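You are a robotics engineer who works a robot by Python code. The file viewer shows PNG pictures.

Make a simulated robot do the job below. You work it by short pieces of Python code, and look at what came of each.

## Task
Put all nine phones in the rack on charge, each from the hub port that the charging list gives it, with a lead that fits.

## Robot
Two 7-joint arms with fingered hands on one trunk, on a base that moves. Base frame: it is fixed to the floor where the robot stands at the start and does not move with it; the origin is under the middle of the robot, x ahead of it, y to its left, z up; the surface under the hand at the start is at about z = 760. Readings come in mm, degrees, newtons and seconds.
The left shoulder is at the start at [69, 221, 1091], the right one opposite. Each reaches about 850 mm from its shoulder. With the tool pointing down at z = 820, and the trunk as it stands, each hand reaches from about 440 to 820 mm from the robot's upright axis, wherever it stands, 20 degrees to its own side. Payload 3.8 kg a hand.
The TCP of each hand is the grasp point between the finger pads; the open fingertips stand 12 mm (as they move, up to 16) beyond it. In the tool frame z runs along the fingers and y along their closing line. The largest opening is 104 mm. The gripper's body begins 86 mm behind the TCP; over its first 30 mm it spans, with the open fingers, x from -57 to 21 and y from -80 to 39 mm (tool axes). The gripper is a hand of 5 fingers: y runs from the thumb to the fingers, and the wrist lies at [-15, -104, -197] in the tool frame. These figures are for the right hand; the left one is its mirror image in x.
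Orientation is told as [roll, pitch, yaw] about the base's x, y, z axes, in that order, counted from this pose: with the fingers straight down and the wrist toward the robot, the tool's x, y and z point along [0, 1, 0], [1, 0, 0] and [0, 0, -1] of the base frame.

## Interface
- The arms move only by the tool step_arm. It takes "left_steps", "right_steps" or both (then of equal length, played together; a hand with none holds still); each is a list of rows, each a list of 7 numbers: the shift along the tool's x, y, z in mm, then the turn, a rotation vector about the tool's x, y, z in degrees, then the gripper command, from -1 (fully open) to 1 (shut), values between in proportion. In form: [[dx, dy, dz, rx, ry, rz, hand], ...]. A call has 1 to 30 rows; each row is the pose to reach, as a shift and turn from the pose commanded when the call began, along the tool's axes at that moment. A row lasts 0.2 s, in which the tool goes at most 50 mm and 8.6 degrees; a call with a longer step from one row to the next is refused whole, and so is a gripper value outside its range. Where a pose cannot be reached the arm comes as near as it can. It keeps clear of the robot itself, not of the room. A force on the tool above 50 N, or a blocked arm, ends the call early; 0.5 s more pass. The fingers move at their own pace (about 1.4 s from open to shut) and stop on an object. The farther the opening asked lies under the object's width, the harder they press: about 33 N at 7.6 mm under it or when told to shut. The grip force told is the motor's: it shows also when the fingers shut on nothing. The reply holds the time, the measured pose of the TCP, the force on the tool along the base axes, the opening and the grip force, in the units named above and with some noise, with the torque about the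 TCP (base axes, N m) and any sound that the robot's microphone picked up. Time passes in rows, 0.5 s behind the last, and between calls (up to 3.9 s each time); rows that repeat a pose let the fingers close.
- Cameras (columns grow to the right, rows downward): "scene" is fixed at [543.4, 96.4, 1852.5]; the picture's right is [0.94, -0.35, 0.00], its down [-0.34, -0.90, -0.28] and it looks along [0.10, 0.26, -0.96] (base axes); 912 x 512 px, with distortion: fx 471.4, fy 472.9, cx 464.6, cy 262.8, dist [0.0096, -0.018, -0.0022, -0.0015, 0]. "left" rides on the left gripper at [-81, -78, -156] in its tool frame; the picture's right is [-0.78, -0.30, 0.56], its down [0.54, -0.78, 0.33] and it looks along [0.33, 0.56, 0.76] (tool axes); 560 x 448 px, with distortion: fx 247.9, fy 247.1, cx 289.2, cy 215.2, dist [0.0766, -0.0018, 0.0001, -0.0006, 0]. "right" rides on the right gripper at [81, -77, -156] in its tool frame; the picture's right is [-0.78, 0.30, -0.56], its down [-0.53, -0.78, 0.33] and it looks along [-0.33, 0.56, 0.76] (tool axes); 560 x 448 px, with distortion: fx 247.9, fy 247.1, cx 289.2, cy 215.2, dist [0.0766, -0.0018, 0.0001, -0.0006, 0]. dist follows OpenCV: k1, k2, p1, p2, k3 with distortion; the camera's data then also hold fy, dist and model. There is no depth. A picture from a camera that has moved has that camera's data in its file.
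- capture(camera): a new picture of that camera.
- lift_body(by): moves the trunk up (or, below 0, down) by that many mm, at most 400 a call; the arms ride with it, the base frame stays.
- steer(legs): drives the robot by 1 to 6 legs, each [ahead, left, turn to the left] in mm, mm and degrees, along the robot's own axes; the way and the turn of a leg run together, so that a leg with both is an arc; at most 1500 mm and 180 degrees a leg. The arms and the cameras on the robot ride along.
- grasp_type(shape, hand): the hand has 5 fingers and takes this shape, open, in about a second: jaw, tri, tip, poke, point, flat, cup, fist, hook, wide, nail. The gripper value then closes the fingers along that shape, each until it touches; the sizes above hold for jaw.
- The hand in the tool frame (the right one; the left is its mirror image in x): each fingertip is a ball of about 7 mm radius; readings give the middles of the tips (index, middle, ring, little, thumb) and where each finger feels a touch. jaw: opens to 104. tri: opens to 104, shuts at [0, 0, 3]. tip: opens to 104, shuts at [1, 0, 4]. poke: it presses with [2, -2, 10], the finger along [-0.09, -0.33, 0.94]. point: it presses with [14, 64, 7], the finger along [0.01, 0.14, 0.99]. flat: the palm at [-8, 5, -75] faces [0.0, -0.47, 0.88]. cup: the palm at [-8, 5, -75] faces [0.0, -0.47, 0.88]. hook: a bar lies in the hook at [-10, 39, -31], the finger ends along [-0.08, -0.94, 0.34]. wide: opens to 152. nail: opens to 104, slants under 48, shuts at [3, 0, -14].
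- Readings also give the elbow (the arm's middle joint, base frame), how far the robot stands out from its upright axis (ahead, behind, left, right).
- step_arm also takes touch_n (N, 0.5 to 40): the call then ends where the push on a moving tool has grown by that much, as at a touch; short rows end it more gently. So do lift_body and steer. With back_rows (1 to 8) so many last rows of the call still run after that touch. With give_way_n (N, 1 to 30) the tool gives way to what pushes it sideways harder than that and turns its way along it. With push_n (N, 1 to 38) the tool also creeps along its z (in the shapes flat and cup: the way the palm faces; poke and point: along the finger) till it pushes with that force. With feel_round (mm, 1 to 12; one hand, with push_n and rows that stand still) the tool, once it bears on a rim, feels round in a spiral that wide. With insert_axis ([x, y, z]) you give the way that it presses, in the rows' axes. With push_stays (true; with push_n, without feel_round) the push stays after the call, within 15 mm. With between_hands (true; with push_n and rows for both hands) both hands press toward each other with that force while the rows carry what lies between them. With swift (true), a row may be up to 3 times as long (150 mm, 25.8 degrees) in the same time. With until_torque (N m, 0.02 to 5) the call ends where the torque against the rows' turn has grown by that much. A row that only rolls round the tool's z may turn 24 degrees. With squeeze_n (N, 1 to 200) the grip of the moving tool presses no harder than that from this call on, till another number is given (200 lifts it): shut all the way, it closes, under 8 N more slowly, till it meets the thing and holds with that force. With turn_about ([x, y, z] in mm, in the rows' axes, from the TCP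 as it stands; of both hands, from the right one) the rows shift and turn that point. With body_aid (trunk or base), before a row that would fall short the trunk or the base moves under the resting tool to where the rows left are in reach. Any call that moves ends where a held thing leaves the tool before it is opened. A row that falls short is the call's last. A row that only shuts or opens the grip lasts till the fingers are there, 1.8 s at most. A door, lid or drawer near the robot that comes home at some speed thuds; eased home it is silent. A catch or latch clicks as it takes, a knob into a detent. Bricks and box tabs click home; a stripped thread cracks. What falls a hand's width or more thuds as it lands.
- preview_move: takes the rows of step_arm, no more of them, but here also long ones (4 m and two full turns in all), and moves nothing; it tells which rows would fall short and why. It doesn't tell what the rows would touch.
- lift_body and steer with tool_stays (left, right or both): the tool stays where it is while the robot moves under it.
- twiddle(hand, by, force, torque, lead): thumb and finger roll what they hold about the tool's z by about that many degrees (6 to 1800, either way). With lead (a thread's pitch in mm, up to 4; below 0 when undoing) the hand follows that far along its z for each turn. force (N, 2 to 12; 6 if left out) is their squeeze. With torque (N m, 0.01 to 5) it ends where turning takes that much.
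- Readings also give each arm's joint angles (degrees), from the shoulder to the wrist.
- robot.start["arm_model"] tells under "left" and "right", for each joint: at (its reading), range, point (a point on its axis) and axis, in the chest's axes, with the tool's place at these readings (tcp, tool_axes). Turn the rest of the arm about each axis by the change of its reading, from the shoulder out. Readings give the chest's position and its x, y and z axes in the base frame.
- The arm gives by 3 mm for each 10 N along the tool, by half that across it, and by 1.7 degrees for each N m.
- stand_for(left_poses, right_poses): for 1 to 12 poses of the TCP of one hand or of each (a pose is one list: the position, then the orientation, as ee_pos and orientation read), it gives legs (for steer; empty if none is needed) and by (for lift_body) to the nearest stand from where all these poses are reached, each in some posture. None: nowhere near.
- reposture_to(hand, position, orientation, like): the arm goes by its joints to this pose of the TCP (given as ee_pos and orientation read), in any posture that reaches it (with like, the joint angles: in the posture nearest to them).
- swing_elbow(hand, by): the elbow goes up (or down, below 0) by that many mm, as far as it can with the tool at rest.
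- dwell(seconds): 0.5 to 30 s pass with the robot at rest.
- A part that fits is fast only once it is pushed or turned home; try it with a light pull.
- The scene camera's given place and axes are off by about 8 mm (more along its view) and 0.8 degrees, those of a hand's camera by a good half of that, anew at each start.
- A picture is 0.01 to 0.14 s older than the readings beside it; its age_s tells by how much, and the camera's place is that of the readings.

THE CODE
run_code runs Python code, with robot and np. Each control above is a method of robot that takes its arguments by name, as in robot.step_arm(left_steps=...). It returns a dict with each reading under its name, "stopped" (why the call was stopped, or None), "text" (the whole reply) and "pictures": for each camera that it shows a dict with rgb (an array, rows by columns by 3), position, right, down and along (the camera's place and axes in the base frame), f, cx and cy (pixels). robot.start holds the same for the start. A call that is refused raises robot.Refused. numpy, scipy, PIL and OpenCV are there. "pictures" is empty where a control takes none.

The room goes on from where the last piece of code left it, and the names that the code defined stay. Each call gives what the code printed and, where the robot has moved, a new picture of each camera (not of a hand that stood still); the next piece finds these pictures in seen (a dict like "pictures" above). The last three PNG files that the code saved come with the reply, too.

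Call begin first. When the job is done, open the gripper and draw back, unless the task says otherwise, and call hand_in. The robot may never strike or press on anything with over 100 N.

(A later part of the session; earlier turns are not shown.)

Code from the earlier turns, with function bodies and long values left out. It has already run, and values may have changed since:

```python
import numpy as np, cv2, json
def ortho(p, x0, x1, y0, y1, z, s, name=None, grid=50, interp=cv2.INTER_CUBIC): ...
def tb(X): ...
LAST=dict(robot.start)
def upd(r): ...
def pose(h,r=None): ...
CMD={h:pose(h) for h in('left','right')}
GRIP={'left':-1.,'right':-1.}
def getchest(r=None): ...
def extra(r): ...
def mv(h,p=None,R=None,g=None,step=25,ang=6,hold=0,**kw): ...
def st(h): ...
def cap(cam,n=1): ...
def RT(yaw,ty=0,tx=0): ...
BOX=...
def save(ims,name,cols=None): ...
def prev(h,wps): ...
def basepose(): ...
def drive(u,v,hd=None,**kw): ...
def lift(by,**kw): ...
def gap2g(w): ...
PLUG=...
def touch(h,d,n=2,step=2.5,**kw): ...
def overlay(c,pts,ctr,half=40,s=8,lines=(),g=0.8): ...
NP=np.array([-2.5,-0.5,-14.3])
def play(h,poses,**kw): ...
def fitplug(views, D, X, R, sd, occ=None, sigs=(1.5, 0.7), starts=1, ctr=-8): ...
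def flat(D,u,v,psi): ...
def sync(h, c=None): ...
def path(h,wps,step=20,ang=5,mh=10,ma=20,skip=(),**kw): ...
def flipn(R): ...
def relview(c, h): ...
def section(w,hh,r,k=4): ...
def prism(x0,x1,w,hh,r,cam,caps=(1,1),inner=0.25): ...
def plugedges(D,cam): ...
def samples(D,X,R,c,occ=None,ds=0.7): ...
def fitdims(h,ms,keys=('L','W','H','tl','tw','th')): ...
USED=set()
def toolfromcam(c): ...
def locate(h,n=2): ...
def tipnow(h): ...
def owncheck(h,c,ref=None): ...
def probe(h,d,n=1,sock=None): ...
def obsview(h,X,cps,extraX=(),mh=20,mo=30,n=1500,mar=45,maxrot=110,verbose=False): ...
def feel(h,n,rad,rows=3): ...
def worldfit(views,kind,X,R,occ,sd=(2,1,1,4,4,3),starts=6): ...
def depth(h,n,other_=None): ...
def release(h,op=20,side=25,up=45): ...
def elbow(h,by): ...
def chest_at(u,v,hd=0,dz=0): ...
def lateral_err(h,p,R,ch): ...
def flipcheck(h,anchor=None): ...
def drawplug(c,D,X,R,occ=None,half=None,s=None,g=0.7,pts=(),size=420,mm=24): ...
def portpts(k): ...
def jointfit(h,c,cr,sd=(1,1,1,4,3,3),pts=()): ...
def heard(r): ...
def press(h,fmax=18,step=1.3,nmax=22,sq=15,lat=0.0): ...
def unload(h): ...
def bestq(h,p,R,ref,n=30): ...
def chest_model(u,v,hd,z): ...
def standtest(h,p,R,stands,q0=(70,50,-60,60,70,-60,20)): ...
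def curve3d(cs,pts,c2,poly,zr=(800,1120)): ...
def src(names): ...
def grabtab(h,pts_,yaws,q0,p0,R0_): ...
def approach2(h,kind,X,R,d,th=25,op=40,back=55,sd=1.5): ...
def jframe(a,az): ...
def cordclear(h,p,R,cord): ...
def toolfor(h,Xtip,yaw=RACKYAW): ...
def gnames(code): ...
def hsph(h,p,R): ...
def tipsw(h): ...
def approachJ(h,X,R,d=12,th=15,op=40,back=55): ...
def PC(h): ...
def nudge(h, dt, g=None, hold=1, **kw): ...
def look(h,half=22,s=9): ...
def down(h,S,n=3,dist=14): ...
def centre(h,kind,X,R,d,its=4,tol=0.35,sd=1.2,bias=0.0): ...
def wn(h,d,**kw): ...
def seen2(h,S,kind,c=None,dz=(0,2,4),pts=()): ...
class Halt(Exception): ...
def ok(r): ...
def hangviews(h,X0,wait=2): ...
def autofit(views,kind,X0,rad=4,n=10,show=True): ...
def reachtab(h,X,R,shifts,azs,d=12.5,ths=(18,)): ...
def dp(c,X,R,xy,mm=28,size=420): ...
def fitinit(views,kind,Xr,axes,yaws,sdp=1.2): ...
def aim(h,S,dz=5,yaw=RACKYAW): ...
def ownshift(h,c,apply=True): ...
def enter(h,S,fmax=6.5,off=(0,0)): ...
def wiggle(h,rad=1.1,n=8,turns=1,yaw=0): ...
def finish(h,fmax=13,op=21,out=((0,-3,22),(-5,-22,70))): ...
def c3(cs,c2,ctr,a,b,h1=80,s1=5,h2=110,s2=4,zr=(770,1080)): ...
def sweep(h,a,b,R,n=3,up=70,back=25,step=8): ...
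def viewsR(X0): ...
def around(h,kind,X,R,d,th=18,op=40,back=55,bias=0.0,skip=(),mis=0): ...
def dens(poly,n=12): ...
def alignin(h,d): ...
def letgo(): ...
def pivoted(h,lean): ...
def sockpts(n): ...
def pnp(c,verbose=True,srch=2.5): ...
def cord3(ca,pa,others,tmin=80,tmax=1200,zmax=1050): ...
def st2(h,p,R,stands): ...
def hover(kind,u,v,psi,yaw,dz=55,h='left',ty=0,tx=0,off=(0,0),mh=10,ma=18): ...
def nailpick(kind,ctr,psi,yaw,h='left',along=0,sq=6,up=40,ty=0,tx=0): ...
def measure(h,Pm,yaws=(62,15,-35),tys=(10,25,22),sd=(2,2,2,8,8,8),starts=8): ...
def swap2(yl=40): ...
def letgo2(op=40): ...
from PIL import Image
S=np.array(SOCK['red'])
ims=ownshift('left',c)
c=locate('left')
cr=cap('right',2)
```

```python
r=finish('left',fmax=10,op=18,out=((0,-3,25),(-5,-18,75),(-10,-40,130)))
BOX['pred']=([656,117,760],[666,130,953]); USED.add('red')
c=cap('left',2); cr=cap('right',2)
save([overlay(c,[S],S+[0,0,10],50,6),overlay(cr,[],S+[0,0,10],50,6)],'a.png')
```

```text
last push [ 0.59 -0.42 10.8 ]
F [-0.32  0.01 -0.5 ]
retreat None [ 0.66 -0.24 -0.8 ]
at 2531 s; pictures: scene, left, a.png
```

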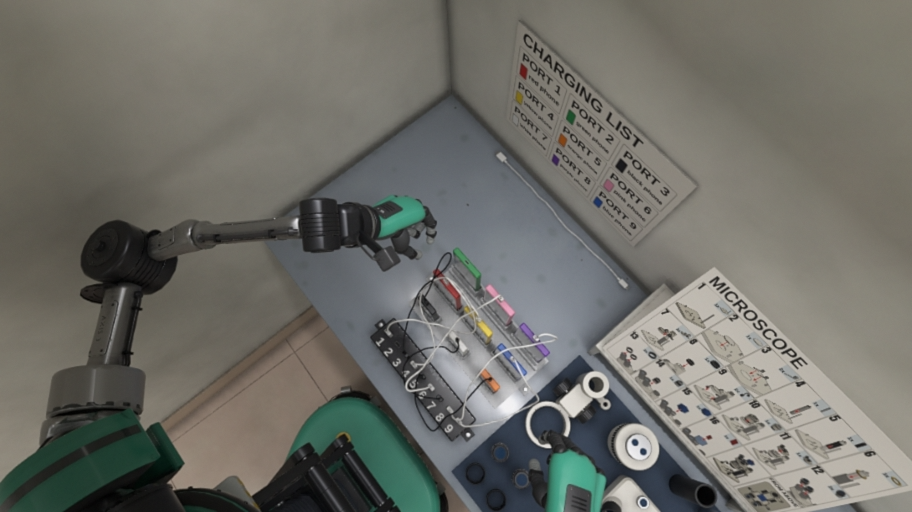

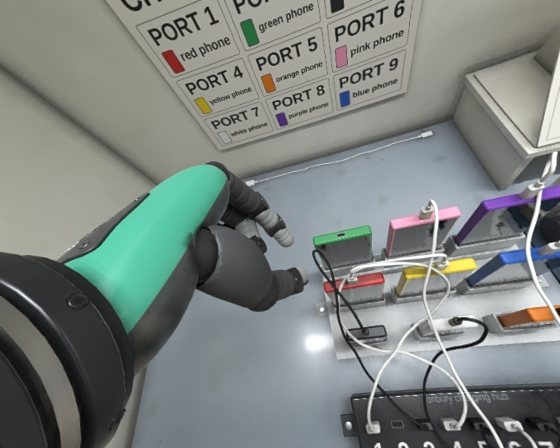

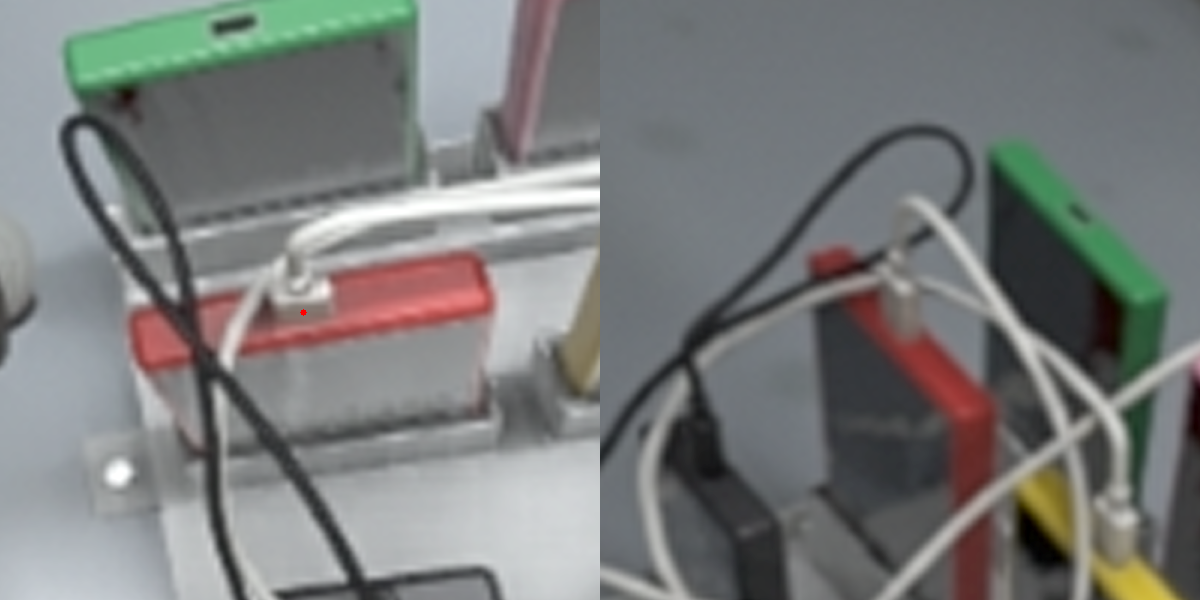

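```python
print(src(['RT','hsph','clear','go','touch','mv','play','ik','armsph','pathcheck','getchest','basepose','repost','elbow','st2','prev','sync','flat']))
print(BOX); print(NP, PLUG)
print(basepose(),getchest(),{k:LAST[k] for k in LAST if 'stands' in k or 'travel' in k})
```

```text
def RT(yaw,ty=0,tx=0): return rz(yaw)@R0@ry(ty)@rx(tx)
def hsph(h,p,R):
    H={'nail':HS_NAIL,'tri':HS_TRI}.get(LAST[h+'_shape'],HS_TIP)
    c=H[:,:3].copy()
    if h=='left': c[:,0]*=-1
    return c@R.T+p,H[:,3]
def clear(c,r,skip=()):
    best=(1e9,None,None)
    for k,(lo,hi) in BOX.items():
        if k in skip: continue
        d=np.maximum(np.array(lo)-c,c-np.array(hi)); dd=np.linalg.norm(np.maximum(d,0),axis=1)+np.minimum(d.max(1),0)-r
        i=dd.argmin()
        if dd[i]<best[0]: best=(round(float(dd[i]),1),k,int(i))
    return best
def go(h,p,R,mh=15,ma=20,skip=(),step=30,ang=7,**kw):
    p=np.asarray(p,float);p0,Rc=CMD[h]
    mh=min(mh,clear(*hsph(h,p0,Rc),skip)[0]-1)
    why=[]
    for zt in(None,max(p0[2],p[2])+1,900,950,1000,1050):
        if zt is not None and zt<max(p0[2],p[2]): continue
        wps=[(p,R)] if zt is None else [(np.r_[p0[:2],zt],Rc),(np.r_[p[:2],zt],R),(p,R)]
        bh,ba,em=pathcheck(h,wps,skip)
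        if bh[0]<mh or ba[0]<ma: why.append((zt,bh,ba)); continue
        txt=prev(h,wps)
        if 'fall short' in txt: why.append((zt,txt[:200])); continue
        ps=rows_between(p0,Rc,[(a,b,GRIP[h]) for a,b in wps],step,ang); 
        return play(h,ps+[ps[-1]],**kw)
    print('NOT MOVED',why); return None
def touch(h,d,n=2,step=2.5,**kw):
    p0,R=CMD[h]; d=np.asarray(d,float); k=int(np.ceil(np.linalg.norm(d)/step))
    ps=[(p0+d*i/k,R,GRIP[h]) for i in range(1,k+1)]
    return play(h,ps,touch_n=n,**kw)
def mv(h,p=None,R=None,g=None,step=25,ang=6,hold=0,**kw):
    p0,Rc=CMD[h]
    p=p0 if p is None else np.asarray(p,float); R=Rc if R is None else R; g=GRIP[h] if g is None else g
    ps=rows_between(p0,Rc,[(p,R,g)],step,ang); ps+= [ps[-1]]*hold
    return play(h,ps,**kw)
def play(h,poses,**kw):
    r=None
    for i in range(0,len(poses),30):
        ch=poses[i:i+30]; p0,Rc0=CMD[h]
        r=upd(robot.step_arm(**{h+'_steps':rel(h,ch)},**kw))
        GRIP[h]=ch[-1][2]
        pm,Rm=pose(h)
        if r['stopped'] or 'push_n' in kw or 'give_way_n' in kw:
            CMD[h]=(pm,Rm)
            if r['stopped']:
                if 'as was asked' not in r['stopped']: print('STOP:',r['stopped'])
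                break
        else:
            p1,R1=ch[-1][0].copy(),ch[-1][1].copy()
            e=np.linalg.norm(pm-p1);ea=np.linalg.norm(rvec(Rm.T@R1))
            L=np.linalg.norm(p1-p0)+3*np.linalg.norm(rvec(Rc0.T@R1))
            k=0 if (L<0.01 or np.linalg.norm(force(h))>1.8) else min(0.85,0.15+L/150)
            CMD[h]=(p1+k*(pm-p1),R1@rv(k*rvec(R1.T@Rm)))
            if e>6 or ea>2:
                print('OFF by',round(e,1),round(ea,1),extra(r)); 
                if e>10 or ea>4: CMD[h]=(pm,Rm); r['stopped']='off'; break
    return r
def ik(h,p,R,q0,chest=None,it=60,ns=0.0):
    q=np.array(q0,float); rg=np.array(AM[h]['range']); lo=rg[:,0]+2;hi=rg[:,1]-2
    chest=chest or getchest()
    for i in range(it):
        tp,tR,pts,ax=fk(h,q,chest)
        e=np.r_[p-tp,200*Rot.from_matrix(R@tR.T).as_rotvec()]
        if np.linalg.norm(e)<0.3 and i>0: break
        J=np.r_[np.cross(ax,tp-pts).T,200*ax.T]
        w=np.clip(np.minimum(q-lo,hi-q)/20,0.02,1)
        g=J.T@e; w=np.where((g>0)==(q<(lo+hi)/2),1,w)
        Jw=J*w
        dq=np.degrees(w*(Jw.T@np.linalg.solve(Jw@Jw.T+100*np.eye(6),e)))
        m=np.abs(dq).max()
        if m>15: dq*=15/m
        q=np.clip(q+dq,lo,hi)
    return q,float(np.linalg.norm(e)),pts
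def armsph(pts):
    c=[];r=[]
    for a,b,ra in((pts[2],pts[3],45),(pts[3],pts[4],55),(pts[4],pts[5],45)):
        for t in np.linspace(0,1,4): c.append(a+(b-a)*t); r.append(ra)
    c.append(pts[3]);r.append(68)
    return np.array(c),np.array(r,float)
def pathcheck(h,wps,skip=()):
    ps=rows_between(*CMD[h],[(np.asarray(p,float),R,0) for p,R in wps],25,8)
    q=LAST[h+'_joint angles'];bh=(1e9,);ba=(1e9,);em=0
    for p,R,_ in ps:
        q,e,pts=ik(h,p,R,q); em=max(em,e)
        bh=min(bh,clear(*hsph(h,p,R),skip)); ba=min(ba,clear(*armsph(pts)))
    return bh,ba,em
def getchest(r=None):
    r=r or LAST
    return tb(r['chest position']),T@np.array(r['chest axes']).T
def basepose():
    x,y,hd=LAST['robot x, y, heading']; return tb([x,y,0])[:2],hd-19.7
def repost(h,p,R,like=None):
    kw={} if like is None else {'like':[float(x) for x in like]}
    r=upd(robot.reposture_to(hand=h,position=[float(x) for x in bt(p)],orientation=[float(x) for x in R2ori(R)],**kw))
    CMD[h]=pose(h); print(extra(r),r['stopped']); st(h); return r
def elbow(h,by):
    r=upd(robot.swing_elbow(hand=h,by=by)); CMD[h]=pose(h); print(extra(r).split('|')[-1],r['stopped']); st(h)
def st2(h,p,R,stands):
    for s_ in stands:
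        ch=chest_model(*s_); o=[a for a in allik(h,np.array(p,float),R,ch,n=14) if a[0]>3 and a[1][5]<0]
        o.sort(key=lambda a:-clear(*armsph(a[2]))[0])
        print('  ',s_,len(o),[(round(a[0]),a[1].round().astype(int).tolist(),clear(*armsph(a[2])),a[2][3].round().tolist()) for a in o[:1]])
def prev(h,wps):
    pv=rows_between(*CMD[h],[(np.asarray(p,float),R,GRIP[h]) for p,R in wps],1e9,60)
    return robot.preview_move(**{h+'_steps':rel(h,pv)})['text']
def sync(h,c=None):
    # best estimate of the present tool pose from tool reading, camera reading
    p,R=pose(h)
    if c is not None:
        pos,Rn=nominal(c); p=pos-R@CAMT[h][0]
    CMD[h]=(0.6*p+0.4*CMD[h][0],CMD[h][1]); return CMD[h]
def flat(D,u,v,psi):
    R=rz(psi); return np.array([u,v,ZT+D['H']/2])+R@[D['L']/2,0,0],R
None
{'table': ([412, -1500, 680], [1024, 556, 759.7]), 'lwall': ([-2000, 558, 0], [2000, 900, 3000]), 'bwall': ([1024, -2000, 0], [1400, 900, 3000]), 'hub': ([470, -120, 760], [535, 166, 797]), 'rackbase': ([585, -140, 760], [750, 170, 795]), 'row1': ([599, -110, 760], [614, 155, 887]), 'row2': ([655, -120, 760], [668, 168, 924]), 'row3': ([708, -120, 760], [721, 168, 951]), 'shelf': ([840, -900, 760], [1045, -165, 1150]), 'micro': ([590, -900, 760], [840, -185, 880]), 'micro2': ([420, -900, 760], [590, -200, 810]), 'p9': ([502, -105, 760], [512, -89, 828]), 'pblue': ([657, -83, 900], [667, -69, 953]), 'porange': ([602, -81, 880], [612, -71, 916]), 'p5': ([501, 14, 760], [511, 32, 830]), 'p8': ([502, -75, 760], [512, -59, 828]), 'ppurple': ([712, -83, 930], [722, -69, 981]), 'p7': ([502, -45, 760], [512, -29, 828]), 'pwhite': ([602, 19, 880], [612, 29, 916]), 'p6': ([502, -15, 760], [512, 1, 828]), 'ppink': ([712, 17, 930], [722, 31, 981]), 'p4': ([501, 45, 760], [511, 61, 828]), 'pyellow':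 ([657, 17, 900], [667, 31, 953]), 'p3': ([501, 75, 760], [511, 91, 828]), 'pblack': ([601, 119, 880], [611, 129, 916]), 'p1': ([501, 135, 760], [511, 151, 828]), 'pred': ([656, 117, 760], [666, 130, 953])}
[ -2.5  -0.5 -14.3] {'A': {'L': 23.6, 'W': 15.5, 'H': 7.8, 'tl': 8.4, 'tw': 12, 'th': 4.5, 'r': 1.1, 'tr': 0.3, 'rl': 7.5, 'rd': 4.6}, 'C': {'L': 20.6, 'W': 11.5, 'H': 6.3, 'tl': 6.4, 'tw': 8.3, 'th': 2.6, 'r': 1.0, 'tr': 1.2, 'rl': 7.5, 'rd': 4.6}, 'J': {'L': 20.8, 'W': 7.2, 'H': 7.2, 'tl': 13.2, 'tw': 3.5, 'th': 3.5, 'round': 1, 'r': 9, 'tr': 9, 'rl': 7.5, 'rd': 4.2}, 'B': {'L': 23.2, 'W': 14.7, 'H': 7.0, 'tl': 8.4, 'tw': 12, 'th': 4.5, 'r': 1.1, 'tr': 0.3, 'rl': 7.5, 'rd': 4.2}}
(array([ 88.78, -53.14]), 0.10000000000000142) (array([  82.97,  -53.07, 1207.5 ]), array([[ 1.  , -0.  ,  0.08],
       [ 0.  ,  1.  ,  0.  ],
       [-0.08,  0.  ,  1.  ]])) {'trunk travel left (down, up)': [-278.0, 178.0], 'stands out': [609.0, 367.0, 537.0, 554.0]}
at 2531 s; pictures: none, as the robot has not moved
```

```python
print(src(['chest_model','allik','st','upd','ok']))
cs=cap('scene',3); cl=cap('left',3)
Image.fromarray(np.vstack([ortho(cs,900,1040,-160,380,764,2.5),ortho(cl,900,1040,-160,380,764,2.5)])).save('a.png')
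for yaw in(0,15,25):
  for tx in(-35,):
    print(yaw,tx); st2('left',(998,327,777),RT(yaw,0,tx),[(88,-54,0,0),(175,-42,0,-190),(175,-42,0,-120),(178,8,-18,-190)])
```

```text
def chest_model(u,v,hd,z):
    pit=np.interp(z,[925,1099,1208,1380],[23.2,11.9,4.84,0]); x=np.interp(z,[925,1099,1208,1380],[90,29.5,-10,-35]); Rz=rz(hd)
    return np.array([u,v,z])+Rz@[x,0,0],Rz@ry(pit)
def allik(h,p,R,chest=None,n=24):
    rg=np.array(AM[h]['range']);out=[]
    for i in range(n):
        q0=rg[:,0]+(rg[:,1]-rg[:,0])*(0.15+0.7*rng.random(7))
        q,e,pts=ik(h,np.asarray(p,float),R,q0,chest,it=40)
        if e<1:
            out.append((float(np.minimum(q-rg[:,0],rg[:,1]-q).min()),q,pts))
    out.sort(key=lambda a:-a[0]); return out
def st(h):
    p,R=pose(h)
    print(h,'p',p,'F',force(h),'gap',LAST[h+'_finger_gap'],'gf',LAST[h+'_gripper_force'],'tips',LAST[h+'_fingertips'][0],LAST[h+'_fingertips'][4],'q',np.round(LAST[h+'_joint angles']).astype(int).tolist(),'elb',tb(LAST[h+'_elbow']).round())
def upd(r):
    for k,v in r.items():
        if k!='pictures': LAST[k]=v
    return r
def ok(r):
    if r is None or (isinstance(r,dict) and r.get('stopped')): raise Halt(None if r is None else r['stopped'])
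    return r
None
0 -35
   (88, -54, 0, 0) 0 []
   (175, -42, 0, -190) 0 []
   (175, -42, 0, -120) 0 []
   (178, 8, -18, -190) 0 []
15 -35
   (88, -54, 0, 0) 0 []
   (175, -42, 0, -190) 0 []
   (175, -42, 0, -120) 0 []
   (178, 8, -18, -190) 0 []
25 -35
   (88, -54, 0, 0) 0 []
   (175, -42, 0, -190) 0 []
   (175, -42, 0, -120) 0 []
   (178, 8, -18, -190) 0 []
at 2531 s; pictures: a.png
```

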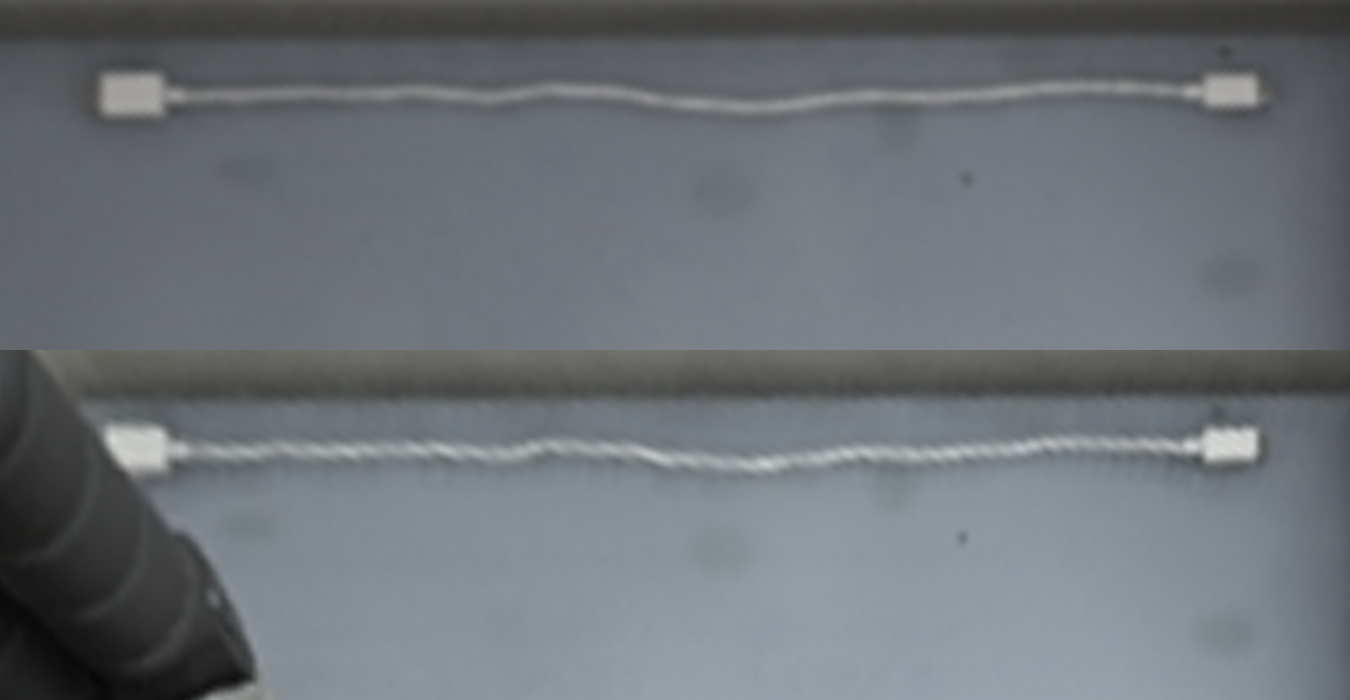

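```python
for yaw in(0,15):
  for tx in(-35,):
    print(yaw,tx); st2('left',(1000,327,777),RT(yaw,0,tx),[(88,-54,0,1208),(175,-42,0,1100),(175,-42,0,1020),(175,-10,0,1020),(178,8,-18,1020)])
print('drag end'); 
for pp in[(850,327,777),(820,360,777)]:
    st2('left',pp,RT(5,0,-35),[(175,-42,0,1020)]); st2('left',pp,RT(10,0,0),[(175,-42,0,1020)])
```

```text
0 -35
   (88, -54, 0, 1208) 0 []
   (175, -42, 0, 1100) 7 [(21, [71, 23, -36, 23, 97, -10, -56], (74.0, 'table', 11), [492.0, 275.0, 970.0])]
   (175, -42, 0, 1020) 7 [(55, [94, 47, -92, 58, 20, -11, 71], (74.0, 'table', 11), [484.0, 374.0, 959.0])]
   (175, -10, 0, 1020) 11 [(13, [116, 40, -134, 62, -14, -16, 135], (74.1, 'table', 11), [509.0, 381.0, 1025.0])]
   (178, 8, -18, 1020) 8 [(25, [-41, 111, 24, 82, -17, -23, 134], (74.1, 'table', 11), [527.0, 409.0, 1048.0])]
15 -35
   (88, -54, 0, 1208) 0 []
   (175, -42, 0, 1100) 7 [(32, [66, 20, -31, 34, -15, -17, 55], (74.0, 'table', 11), [483.0, 266.0, 947.0])]
   (175, -42, 0, 1020) 8 [(61, [83, 43, -70, 63, 7, -34, 73], (74.0, 'table', 11), [485.0, 359.0, 922.0])]
   (175, -10, 0, 1020) 9 [(61, [74, 38, -55, 65, 2, -38, 65], (62.7, 'table', 7), [485.0, 372.0, 891.0])]
   (178, 8, -18, 1020) 8 [(20, [-46, 114, 31, 86, 6, -41, 119], (74.1, 'table', 11), [541.0, 396.0, 1046.0])]
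drag end
   (175, -42, 0, 1020) 5 [(5, [130, -18, 140, 104, -13, -59, -131], (46.3, 'row2', 9), [540.0, 109.0, 1101.0])]
   (175, -42, 0, 1020) 6 [(6, [-31, 141, 16, 85, 101, -24, 47], (114.1, 'row3', 11), [463.0, 356.0, 1141.0])]
   (175, -42, 0, 1020) 8 [(36, [18, 63, -7, 108, 16, -31, 50], (51.7, 'lwall', 12), [302.0, 438.0, 875.0])]
   (175, -42, 0, 1020) 7 [(12, [-26, 135, 11, 90, 98, -23, 45], (107.9, 'lwall', 12), [433.0, 382.0, 1143.0])]
at 2531 s; pictures: none, as the robot has not moved
```

```python
ok(path('right',[(np.array([540,-290,1250.]),RT(30,10,-20))],step=25,ang=6))
ok(path('left',[(np.array([640,320,1110.]),RT(10,0,-20))],step=25,ang=6))
upd(robot.grasp_type(shape='poke',hand='left')); GRIP['left']=-1
print(LAST['left_fingertips']); st('left'); st('right')
ok(lift(-190)); st('left'); st('right')
```

```text
[[-2.2, 4.1, 4.2], [8.5, -2.3, -42.6], [23.7, -7.4, -51.9], [38.7, -9.1, -56.1], [-11.4, -0.8, -35.9]]
left p [ 638.4  319.6 1110.2] F [ 0.67  0.4  -0.5 ] gap 0.0 gf 0.1 tips [-2.2, 4.1, 4.2] [-11.4, -0.8, -35.9] q [73, 82, -57, 115, 51, -60, 50] elb [ 186.  454. 1198.]
right p [ 540.   -291.92 1248.9 ] F [ 0.19 -1.55  0.1 ] gap 21.6 gf 0.2 tips [0.6, 16.9, 3.9] [-0.4, -19.5, 3.2] q [136, 84, -99, 117, 109, -59, 13] elb [ 169. -561. 1239.]
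chest [ 155.93  -53.39 1002.3 ] pitch 19.931716412124775 [-88.0, 368.0] None
left p [638.31 319.64 922.5 ] F [ 0.82 -0.08  0.1 ] gap 0.0 gf 0.2 tips [-1.9, -0.3, 3.1] [-7.0, -2.3, -41.1] q [62, 102, -30, 129, 61, -55, 56] elb [ 184.  456. 1039.]
right p [ 539.02 -290.5  1062.4 ] F [ 0.06 -0.13 -0.4 ] gap 21.6 gf 0.1 tips [0.6, 16.9, 3.9] [-0.4, -19.5, 3.2] q [116, 92, -52, 125, 113, -68, 18] elb [ 212. -568. 1008.]
at 2540 s; pictures: scene, right, left
```

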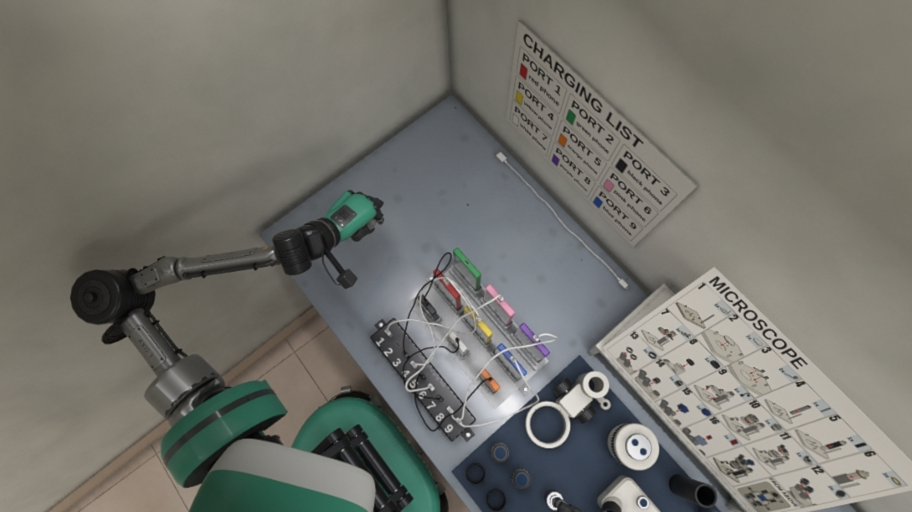

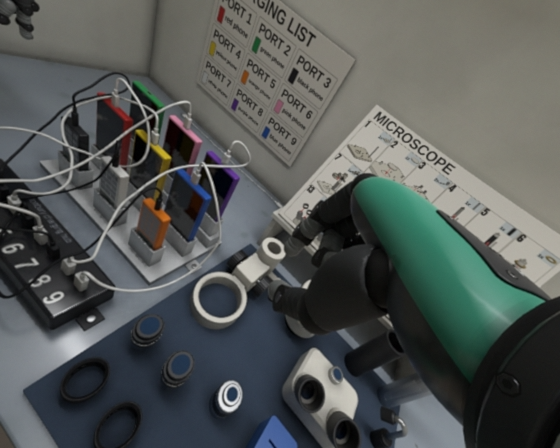

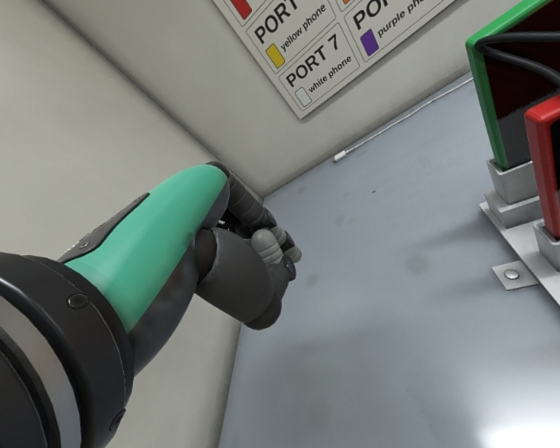

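```python
ok(drive(175,-43)); st('left'); st('right')
Rk=RT(10,0,-35); TIPK=np.array(LAST['left_fingertips'][0]); print(TIPK)
def tipk(X,R=Rk): return np.asarray(X,float)-R@TIPK
ok(path('left',[(tipk([850,328,880]),Rk),(tipk([965,327,815]),Rk)],step=20,ang=5,mh=0)); st('left')
c=cap('left',3); sync('left',c); D=PLUG['A']
X,Rp=flat(D,1001,327,90); X,Rp,x,sc_=fitplug([c],D,X,Rp,[3,3,0,0,0,6],None,(2.5,1.2,0.7),starts=4)
ctr=X-Rp[:,0]*D['L']/2; print(ctr,np.degrees(np.arctan2(Rp[1,0],Rp[0,0])),sc_)
save([drawplug(c,D,X,Rp,None,half=50,s=6)],'a.png')
```

```text
base (array([174.13, -42.59]), -0.3000000000000007) None 
left p [726.23 329.05 919.2 ] F [-0.33 -0.63  0.8 ] gap 0.0 gf 0.0 tips [-1.9, -0.3, 3.1] [-7.0, -2.3, -41.1] q [62, 102, -30, 129, 61, -55, 56] elb [ 273.  466. 1038.]
right p [ 628.1 -281.4 1061.2] F [ 0.04  0.41 -0.4 ] gap 21.6 gf 0.0 tips [0.6, 16.9, 3.9] [-0.4, -19.5, 3.2] q [116, 92, -52, 125, 113, -67, 18] elb [ 295. -562. 1010.]
[-1.9 -0.3  3.1]
left p [963.61 330.2  818.3 ] F [ 0.32 -0.01 -0.2 ] gap 0.0 gf 0.0 tips [-1.9, -0.3, 3.1] [-7.0, -2.3, -41.1] q [69, 50, -40, 83, 18, -40, 46] elb [449. 389. 871.]
[1001.77  325.47  763.6 ] 91.72669644467287 1.0203797538837889
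at 2545 s; pictures: scene, right, left, a.png
```

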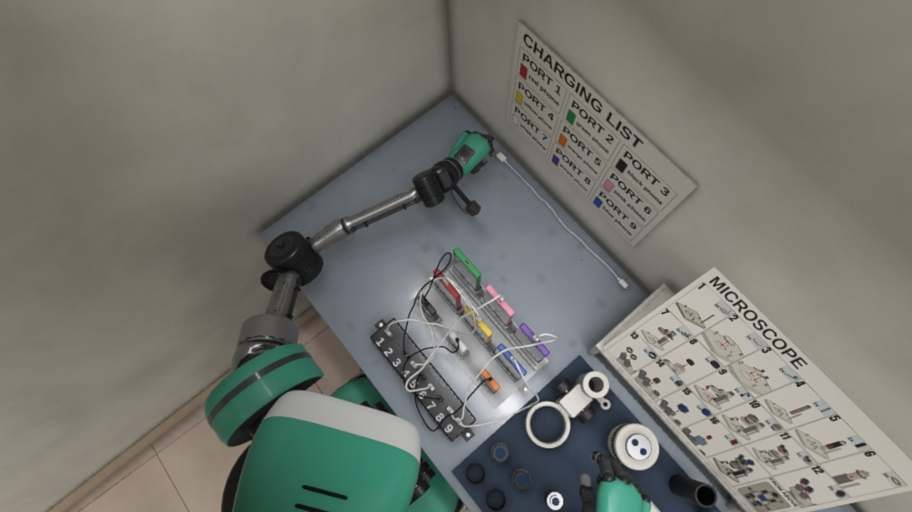

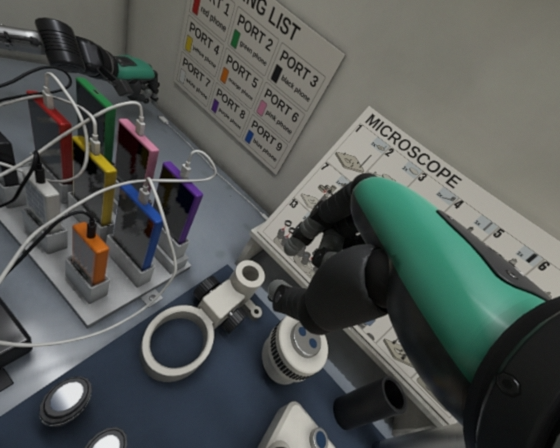

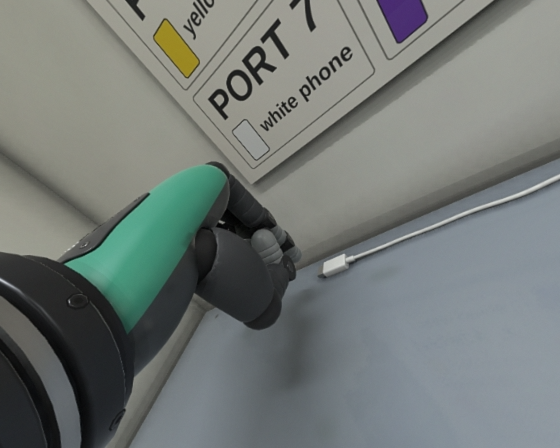

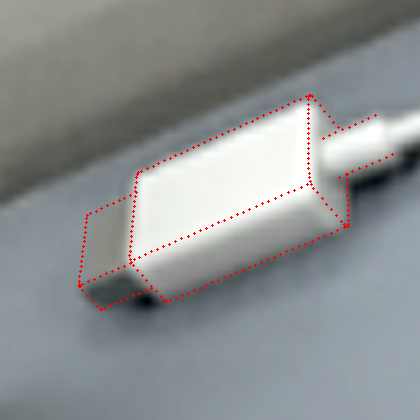

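```python
elbow('left',50)
ok(mv('left',tipk([1002,325,795]),Rk,step=6,touch_n=3)); st('left')
c=cap('left',3); sync('left',c)
X,Rp,x,sc_=fitplug([c],D,X,Rp,[2,2,0,0,0,3],None,(1.2,0.7),starts=3)
ctr=X-Rp[:,0]*D['L']/2; p,R=CMD['left']; tp=p+R@TIPK; print(ctr,sc_,'tip',tp)
cs=cap('scene',2)
save([overlay(c,[ctr+[0,0,4],tp,np.r_[tp[:2],767.5]],ctr+[0,0,10],45,6),overlay(cs,[ctr,tp],ctr,45,6)],'a.png')
```

```text
None
left p [963.42 330.27 819.4 ] F [ 0.55  0.34 -1.2 ] gap 0.0 gf 0.1 tips [-1.9, -0.3, 3.1] [-7.0, -2.3, -41.1] q [86, 57, -67, 82, 19, -37, 63] elb [452. 412. 924.]
left p [1000.5   327.93  796.4 ] F [-0.27  0.73 -0.2 ] gap 0.0 gf 0.1 tips [-1.9, -0.3, 3.1] [-7.0, -2.3, -41.1] q [86, 49, -67, 69, 18, -32, 61] elb [481. 379. 913.]
[999.7  324.21 763.6 ] 1.2699109531395079 tip [1002.4   325.55  794.17]
at 2548 s; pictures: scene, left, a.png
```

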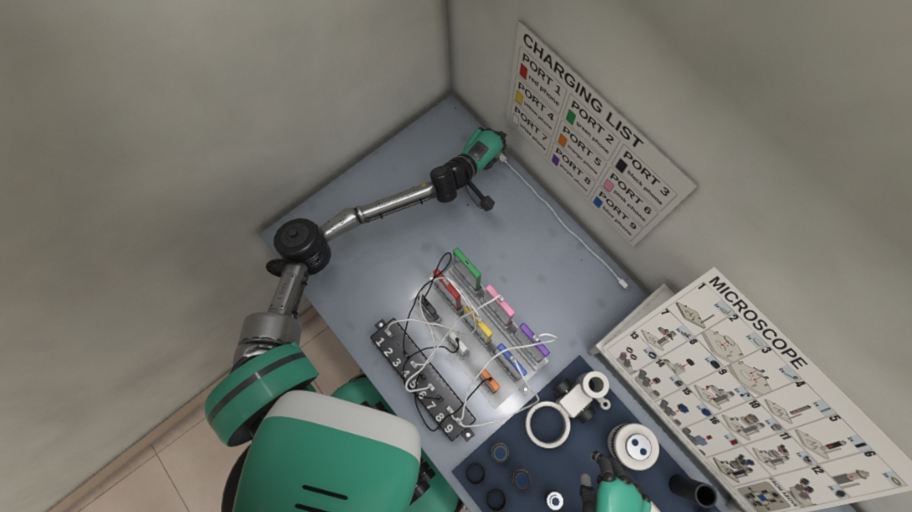

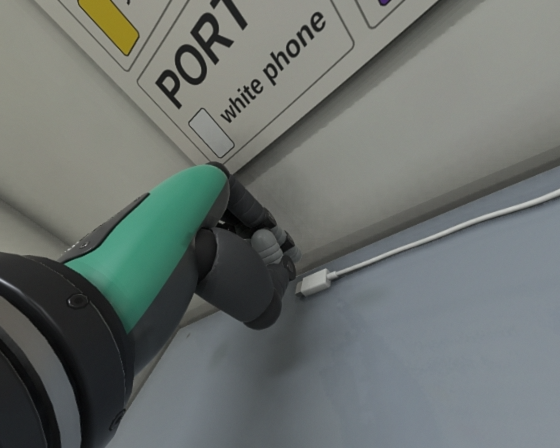

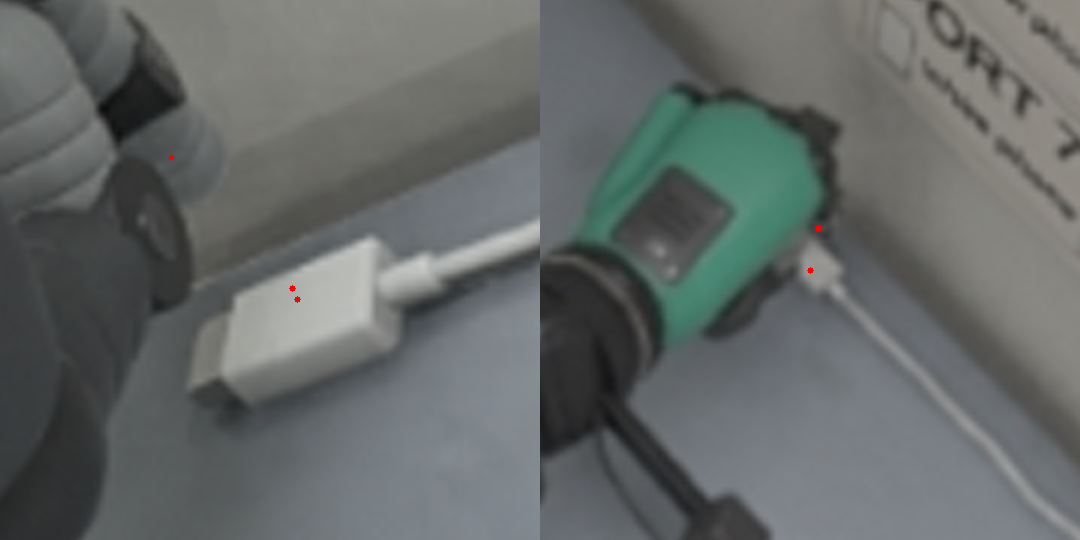

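```python
wn('left',[-0.8,-0.8,0])
r=touch('left',[0,0,-24],2,1.5); st('left'); p,R=pose('left'); print('tip',p+R@TIPK, r['stopped'],LAST.get('left_touch'))
c0=cap('left',2)
if r['stopped'] and 771<(p+R@TIPK)[2]<779:
    p,R=CMD['left']
    r=play('left',[(p,R,-1)]*3+[(p+np.array([-2.5*i,0,0]),R,-1) for i in range(1,11)],push_n=3); st('left'); print(r['stopped'],extra(r))
c=cap('left',2); p,R=pose('left'); tp=p+R@TIPK
save([overlay(c0,[],ctr,45,6),overlay(c,[],tp-[0,0,10],45,6)],'a.png')
```

```text
left p [1000.63  325.02  775.7 ] F [0.01 0.32 2.5 ] gap 0.0 gf 0.0 tips [-2.4, 0.1, 2.8] [-7.0, -4.0, -40.8] q [84, 48, -66, 68, 14, -31, 63] elb [484. 376. 902.]
tip [1002.47  323.42  772.99] stopped in row 16 (left hand): the force on the tool changed by as much as was asked; the commanded pose now lies on the row's line, as far along as the tool got [[-2.9, -3.1, 7.6], None, None, None, None]
left p [975.66 324.71 774.8 ] F [1.2 0.1 4.5] gap 0.0 gf 0.0 tips [-1.1, 0.9, 3.1] [-7.0, -4.0, -40.8] q [80, 52, -64, 76, 11, -33, 66] elb [466. 393. 900.]
None left joints allow a turn about the tool's z of: [20.0, -110.0]
at 2556 s; pictures: scene, left, a.png
```

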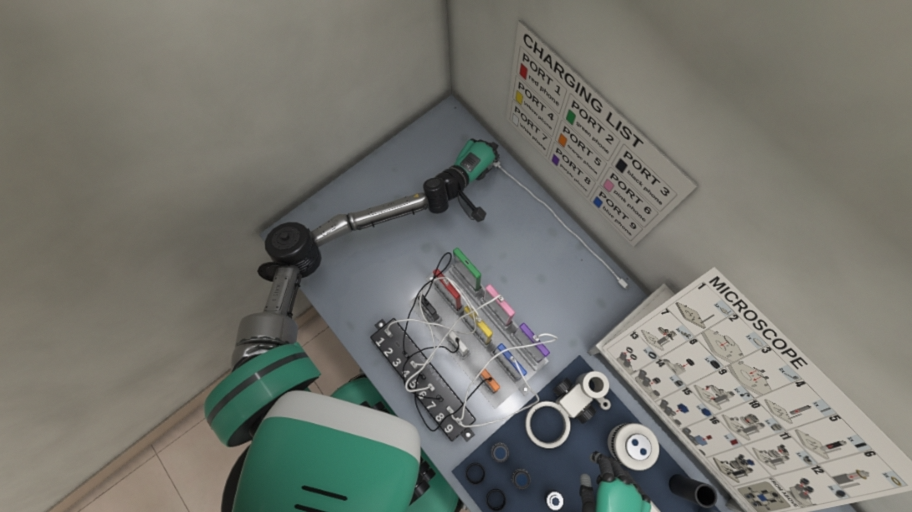

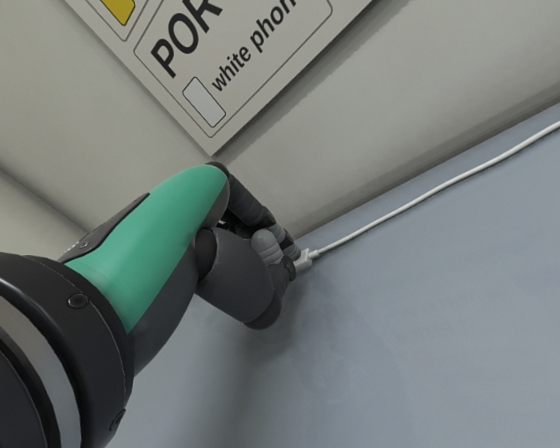

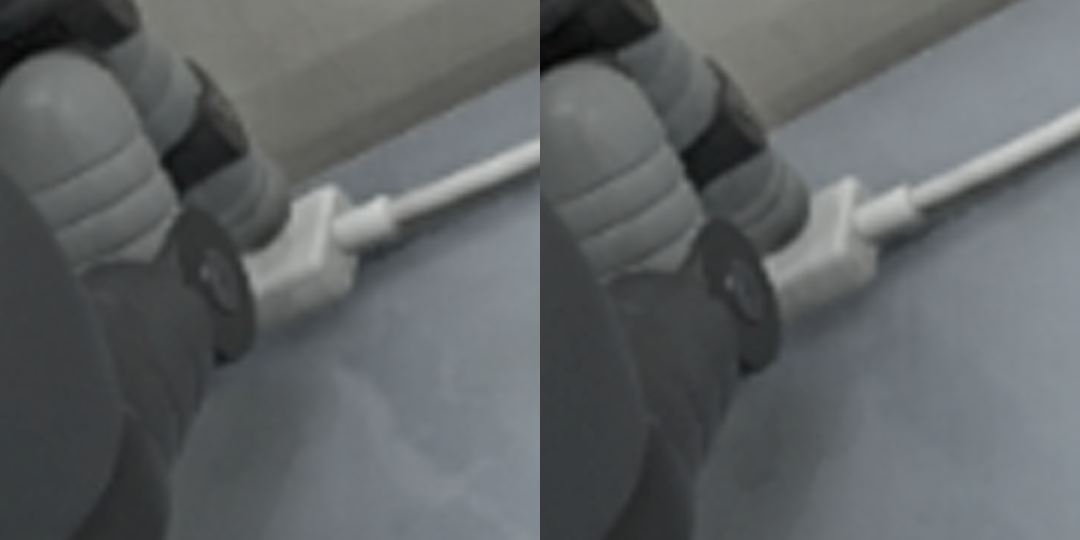

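```python
ims=[]
for k in range(2):
    p,R=CMD['left']
    r=play('left',[(p+np.array([-3.*i,0.2*i,0]),R,-1) for i in range(1,21)],push_n=3); st('left'); print(r['stopped'])
    c=cap('left',2); p,R=pose('left'); tp=p+R@TIPK; ims.append(overlay(c,[],tp-[0,0,10],45,6))
    if r['stopped'] or tb(LAST['left_elbow'])[1]>455 or tp[2]<770: break
save(ims,'a.png')
```

```text
left p [918.1  329.18 775.1 ] F [ 2.47 -1.1   4.  ] gap 0.0 gf 0.1 tips [-1.1, 0.9, 3.1] [-7.0, -4.0, -40.8] q [72, 63, -60, 93, 8, -38, 73] elb [411. 430. 907.]
None
left p [859.85 335.27 768.1 ] F [ 2.91 -1.36  5.7 ] gap 0.0 gf 0.0 tips [-2.0, 0.2, 2.4] [-7.0, -4.0, -40.8] q [64, 74, -58, 106, 2, -40, 82] elb [367. 451. 924.]
None
at 2565 s; pictures: scene, left, a.png
```

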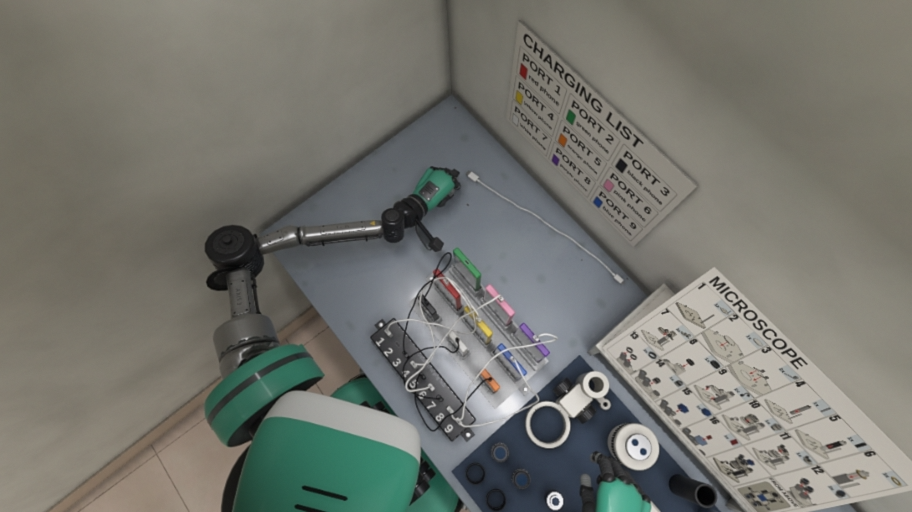

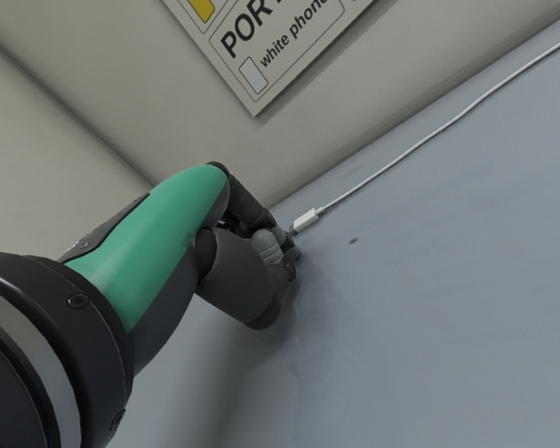

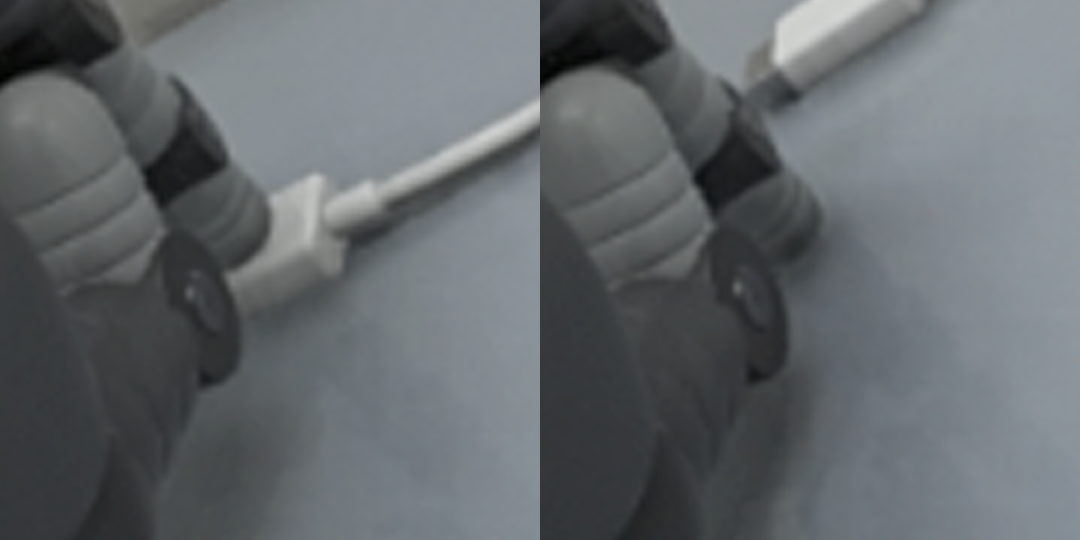

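```python
p,R=CMD['left']; ok(mv('left',p+[0,0,25],step=8)); ok(mv('left',p+[10,-5,95],RT(10,0,-20),step=15))
upd(robot.grasp_type(shape='nail',hand='left')); GRIP['left']=-1
mv('left',g=gap2g(PLUG['A']['W']+10),hold=4); st('left')
c=cap('left',3); cs=cap('scene',3)
Image.fromarray(np.vstack([ortho(cs,860,1040,-160,380,764,2.5),ortho(c,860,1040,-160,380,764,2.5)])).save('a.png')
for yaw in(10,20):
  for tx in(0,-8):
    print(yaw,tx, prev('left',[(np.array([908,325,800.]),RT(yaw,0,tx)),(np.array([908,325,752.]),RT(yaw,0,tx))])[:200])
```

```text
left p [869.87 330.94 860.2 ] F [ 0.68 -0.77  0.  ] gap 24.6 gf 0.2 tips [-2.9, 19.8, -13.1] [-3.5, -21.1, -13.7] q [84, 68, -54, 100, 45, -58, 45] elb [404. 440. 944.]
10 0 every row is in reach
left fingertips at the last pose, as now bent (base frame): [[764.0, 620.0, 765.0], [737.0, 619.0, 799.0], [727.0, 631.0, 807.0], [720.0, 640.0, 814.0], [728.0, 600.0, 766.0]]
10 -8 every row is in reach
left fingertips at the last pose, as now bent (base frame): [[762.0, 619.0, 767.0], [732.0, 616.0, 798.0], [720.0, 627.0, 805.0], [713.0, 636.0, 812.0], [727.0, 599.0, 763.0]]
20 0 every row is in reach
left fingertips at the last pose, as now bent (base frame): [[762.0, 624.0, 765.0], [736.0, 617.0, 799.0], [724.0, 628.0, 807.0], [716.0, 636.0, 814.0], [731.0, 597.0, 766.0]]
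20 -8 every row is in reach
left fingertips at the last pose, as now bent (base frame): [[761.0, 622.0, 767.0], [731.0, 613.0, 798.0], [718.0, 623.0, 805.0], [709.0, 630.0, 812.0], [730.0, 596.0, 763.0]]
at 2571 s; pictures: scene, left, a.png
```

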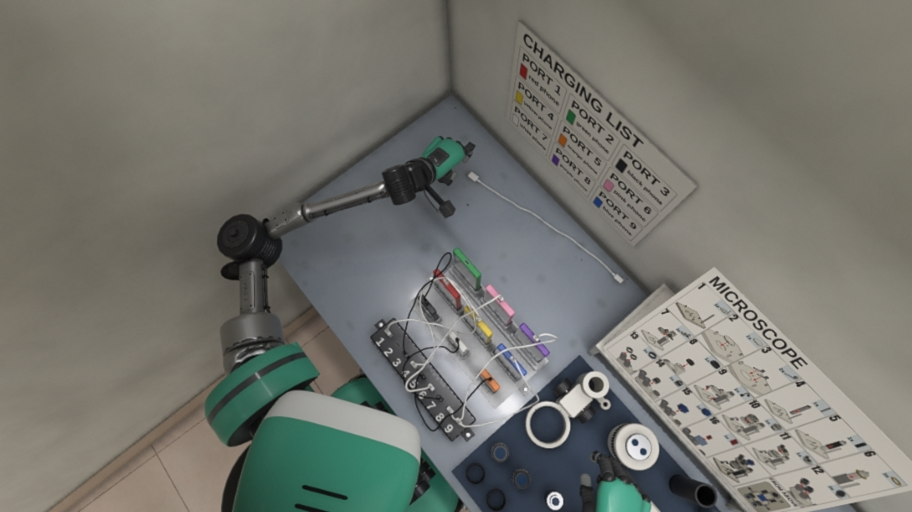

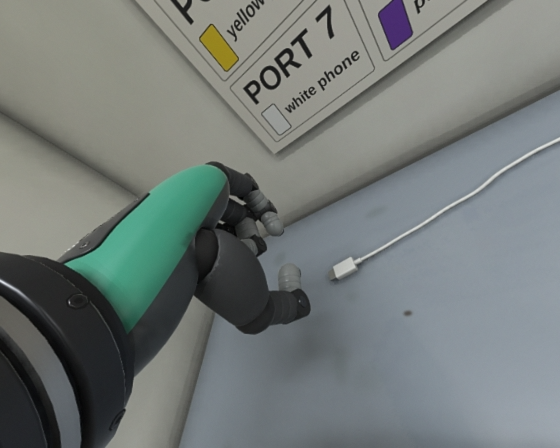

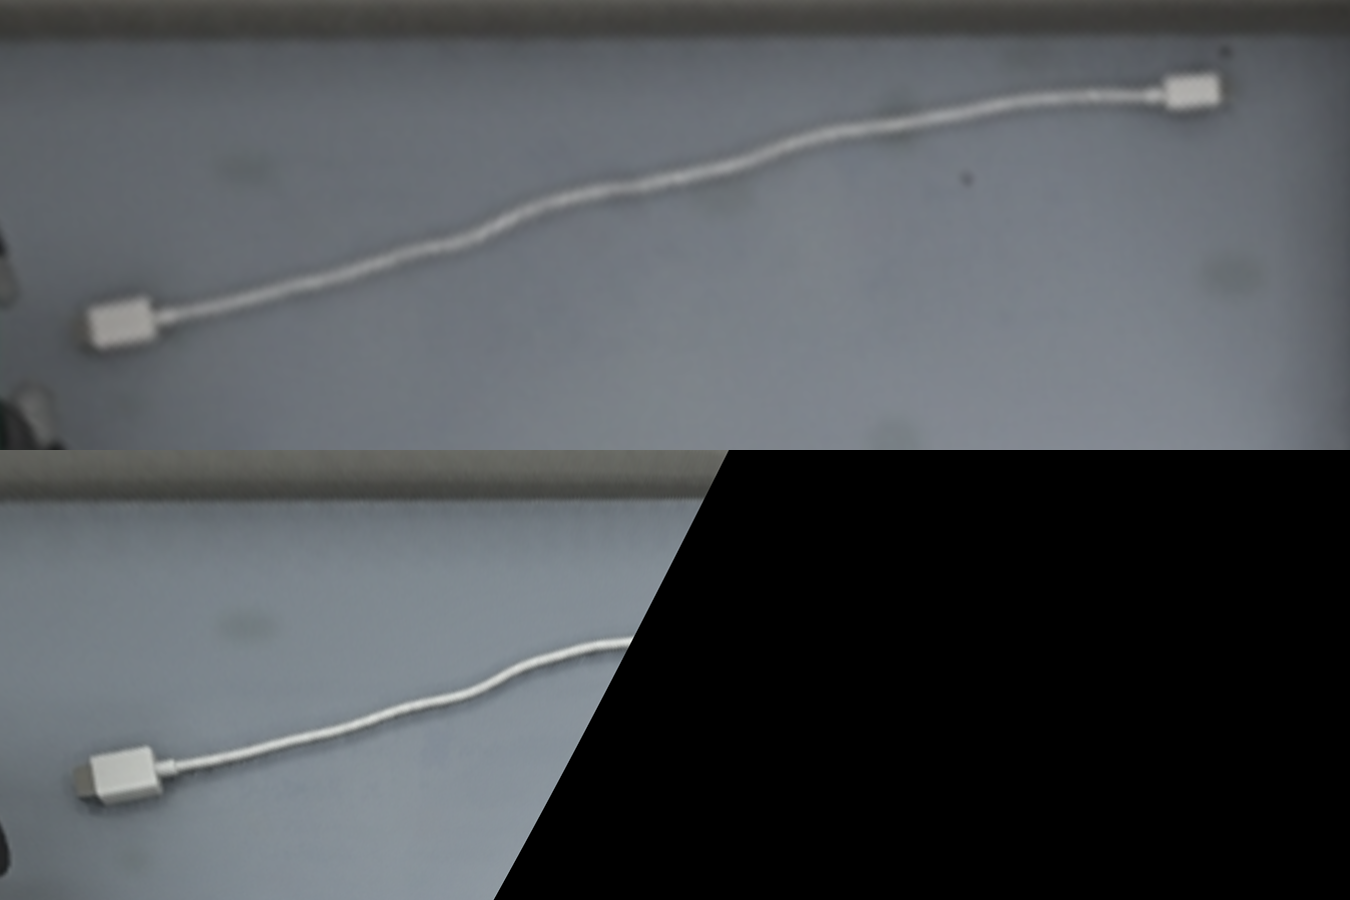

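```python
res=hover('A',910,331,99,9,45); print(res)
```

```text
plug centre [908.61 328.63 763.6 ] psi 101.2 score 1.29
left p [910.23 333.59 789.9 ] F [0.36 0.4  0.4 ] gap 24.6 gf 0.0 tips [-2.9, 19.8, -13.1] [-3.5, -21.1, -13.7] q [91, 50, -59, 68, 58, -66, 24] elb [482. 382. 936.]
(array([908.61, 328.63, 763.6 ]), np.float64(101.20306364694416))
at 2573 s; pictures: scene, left, a.png
```

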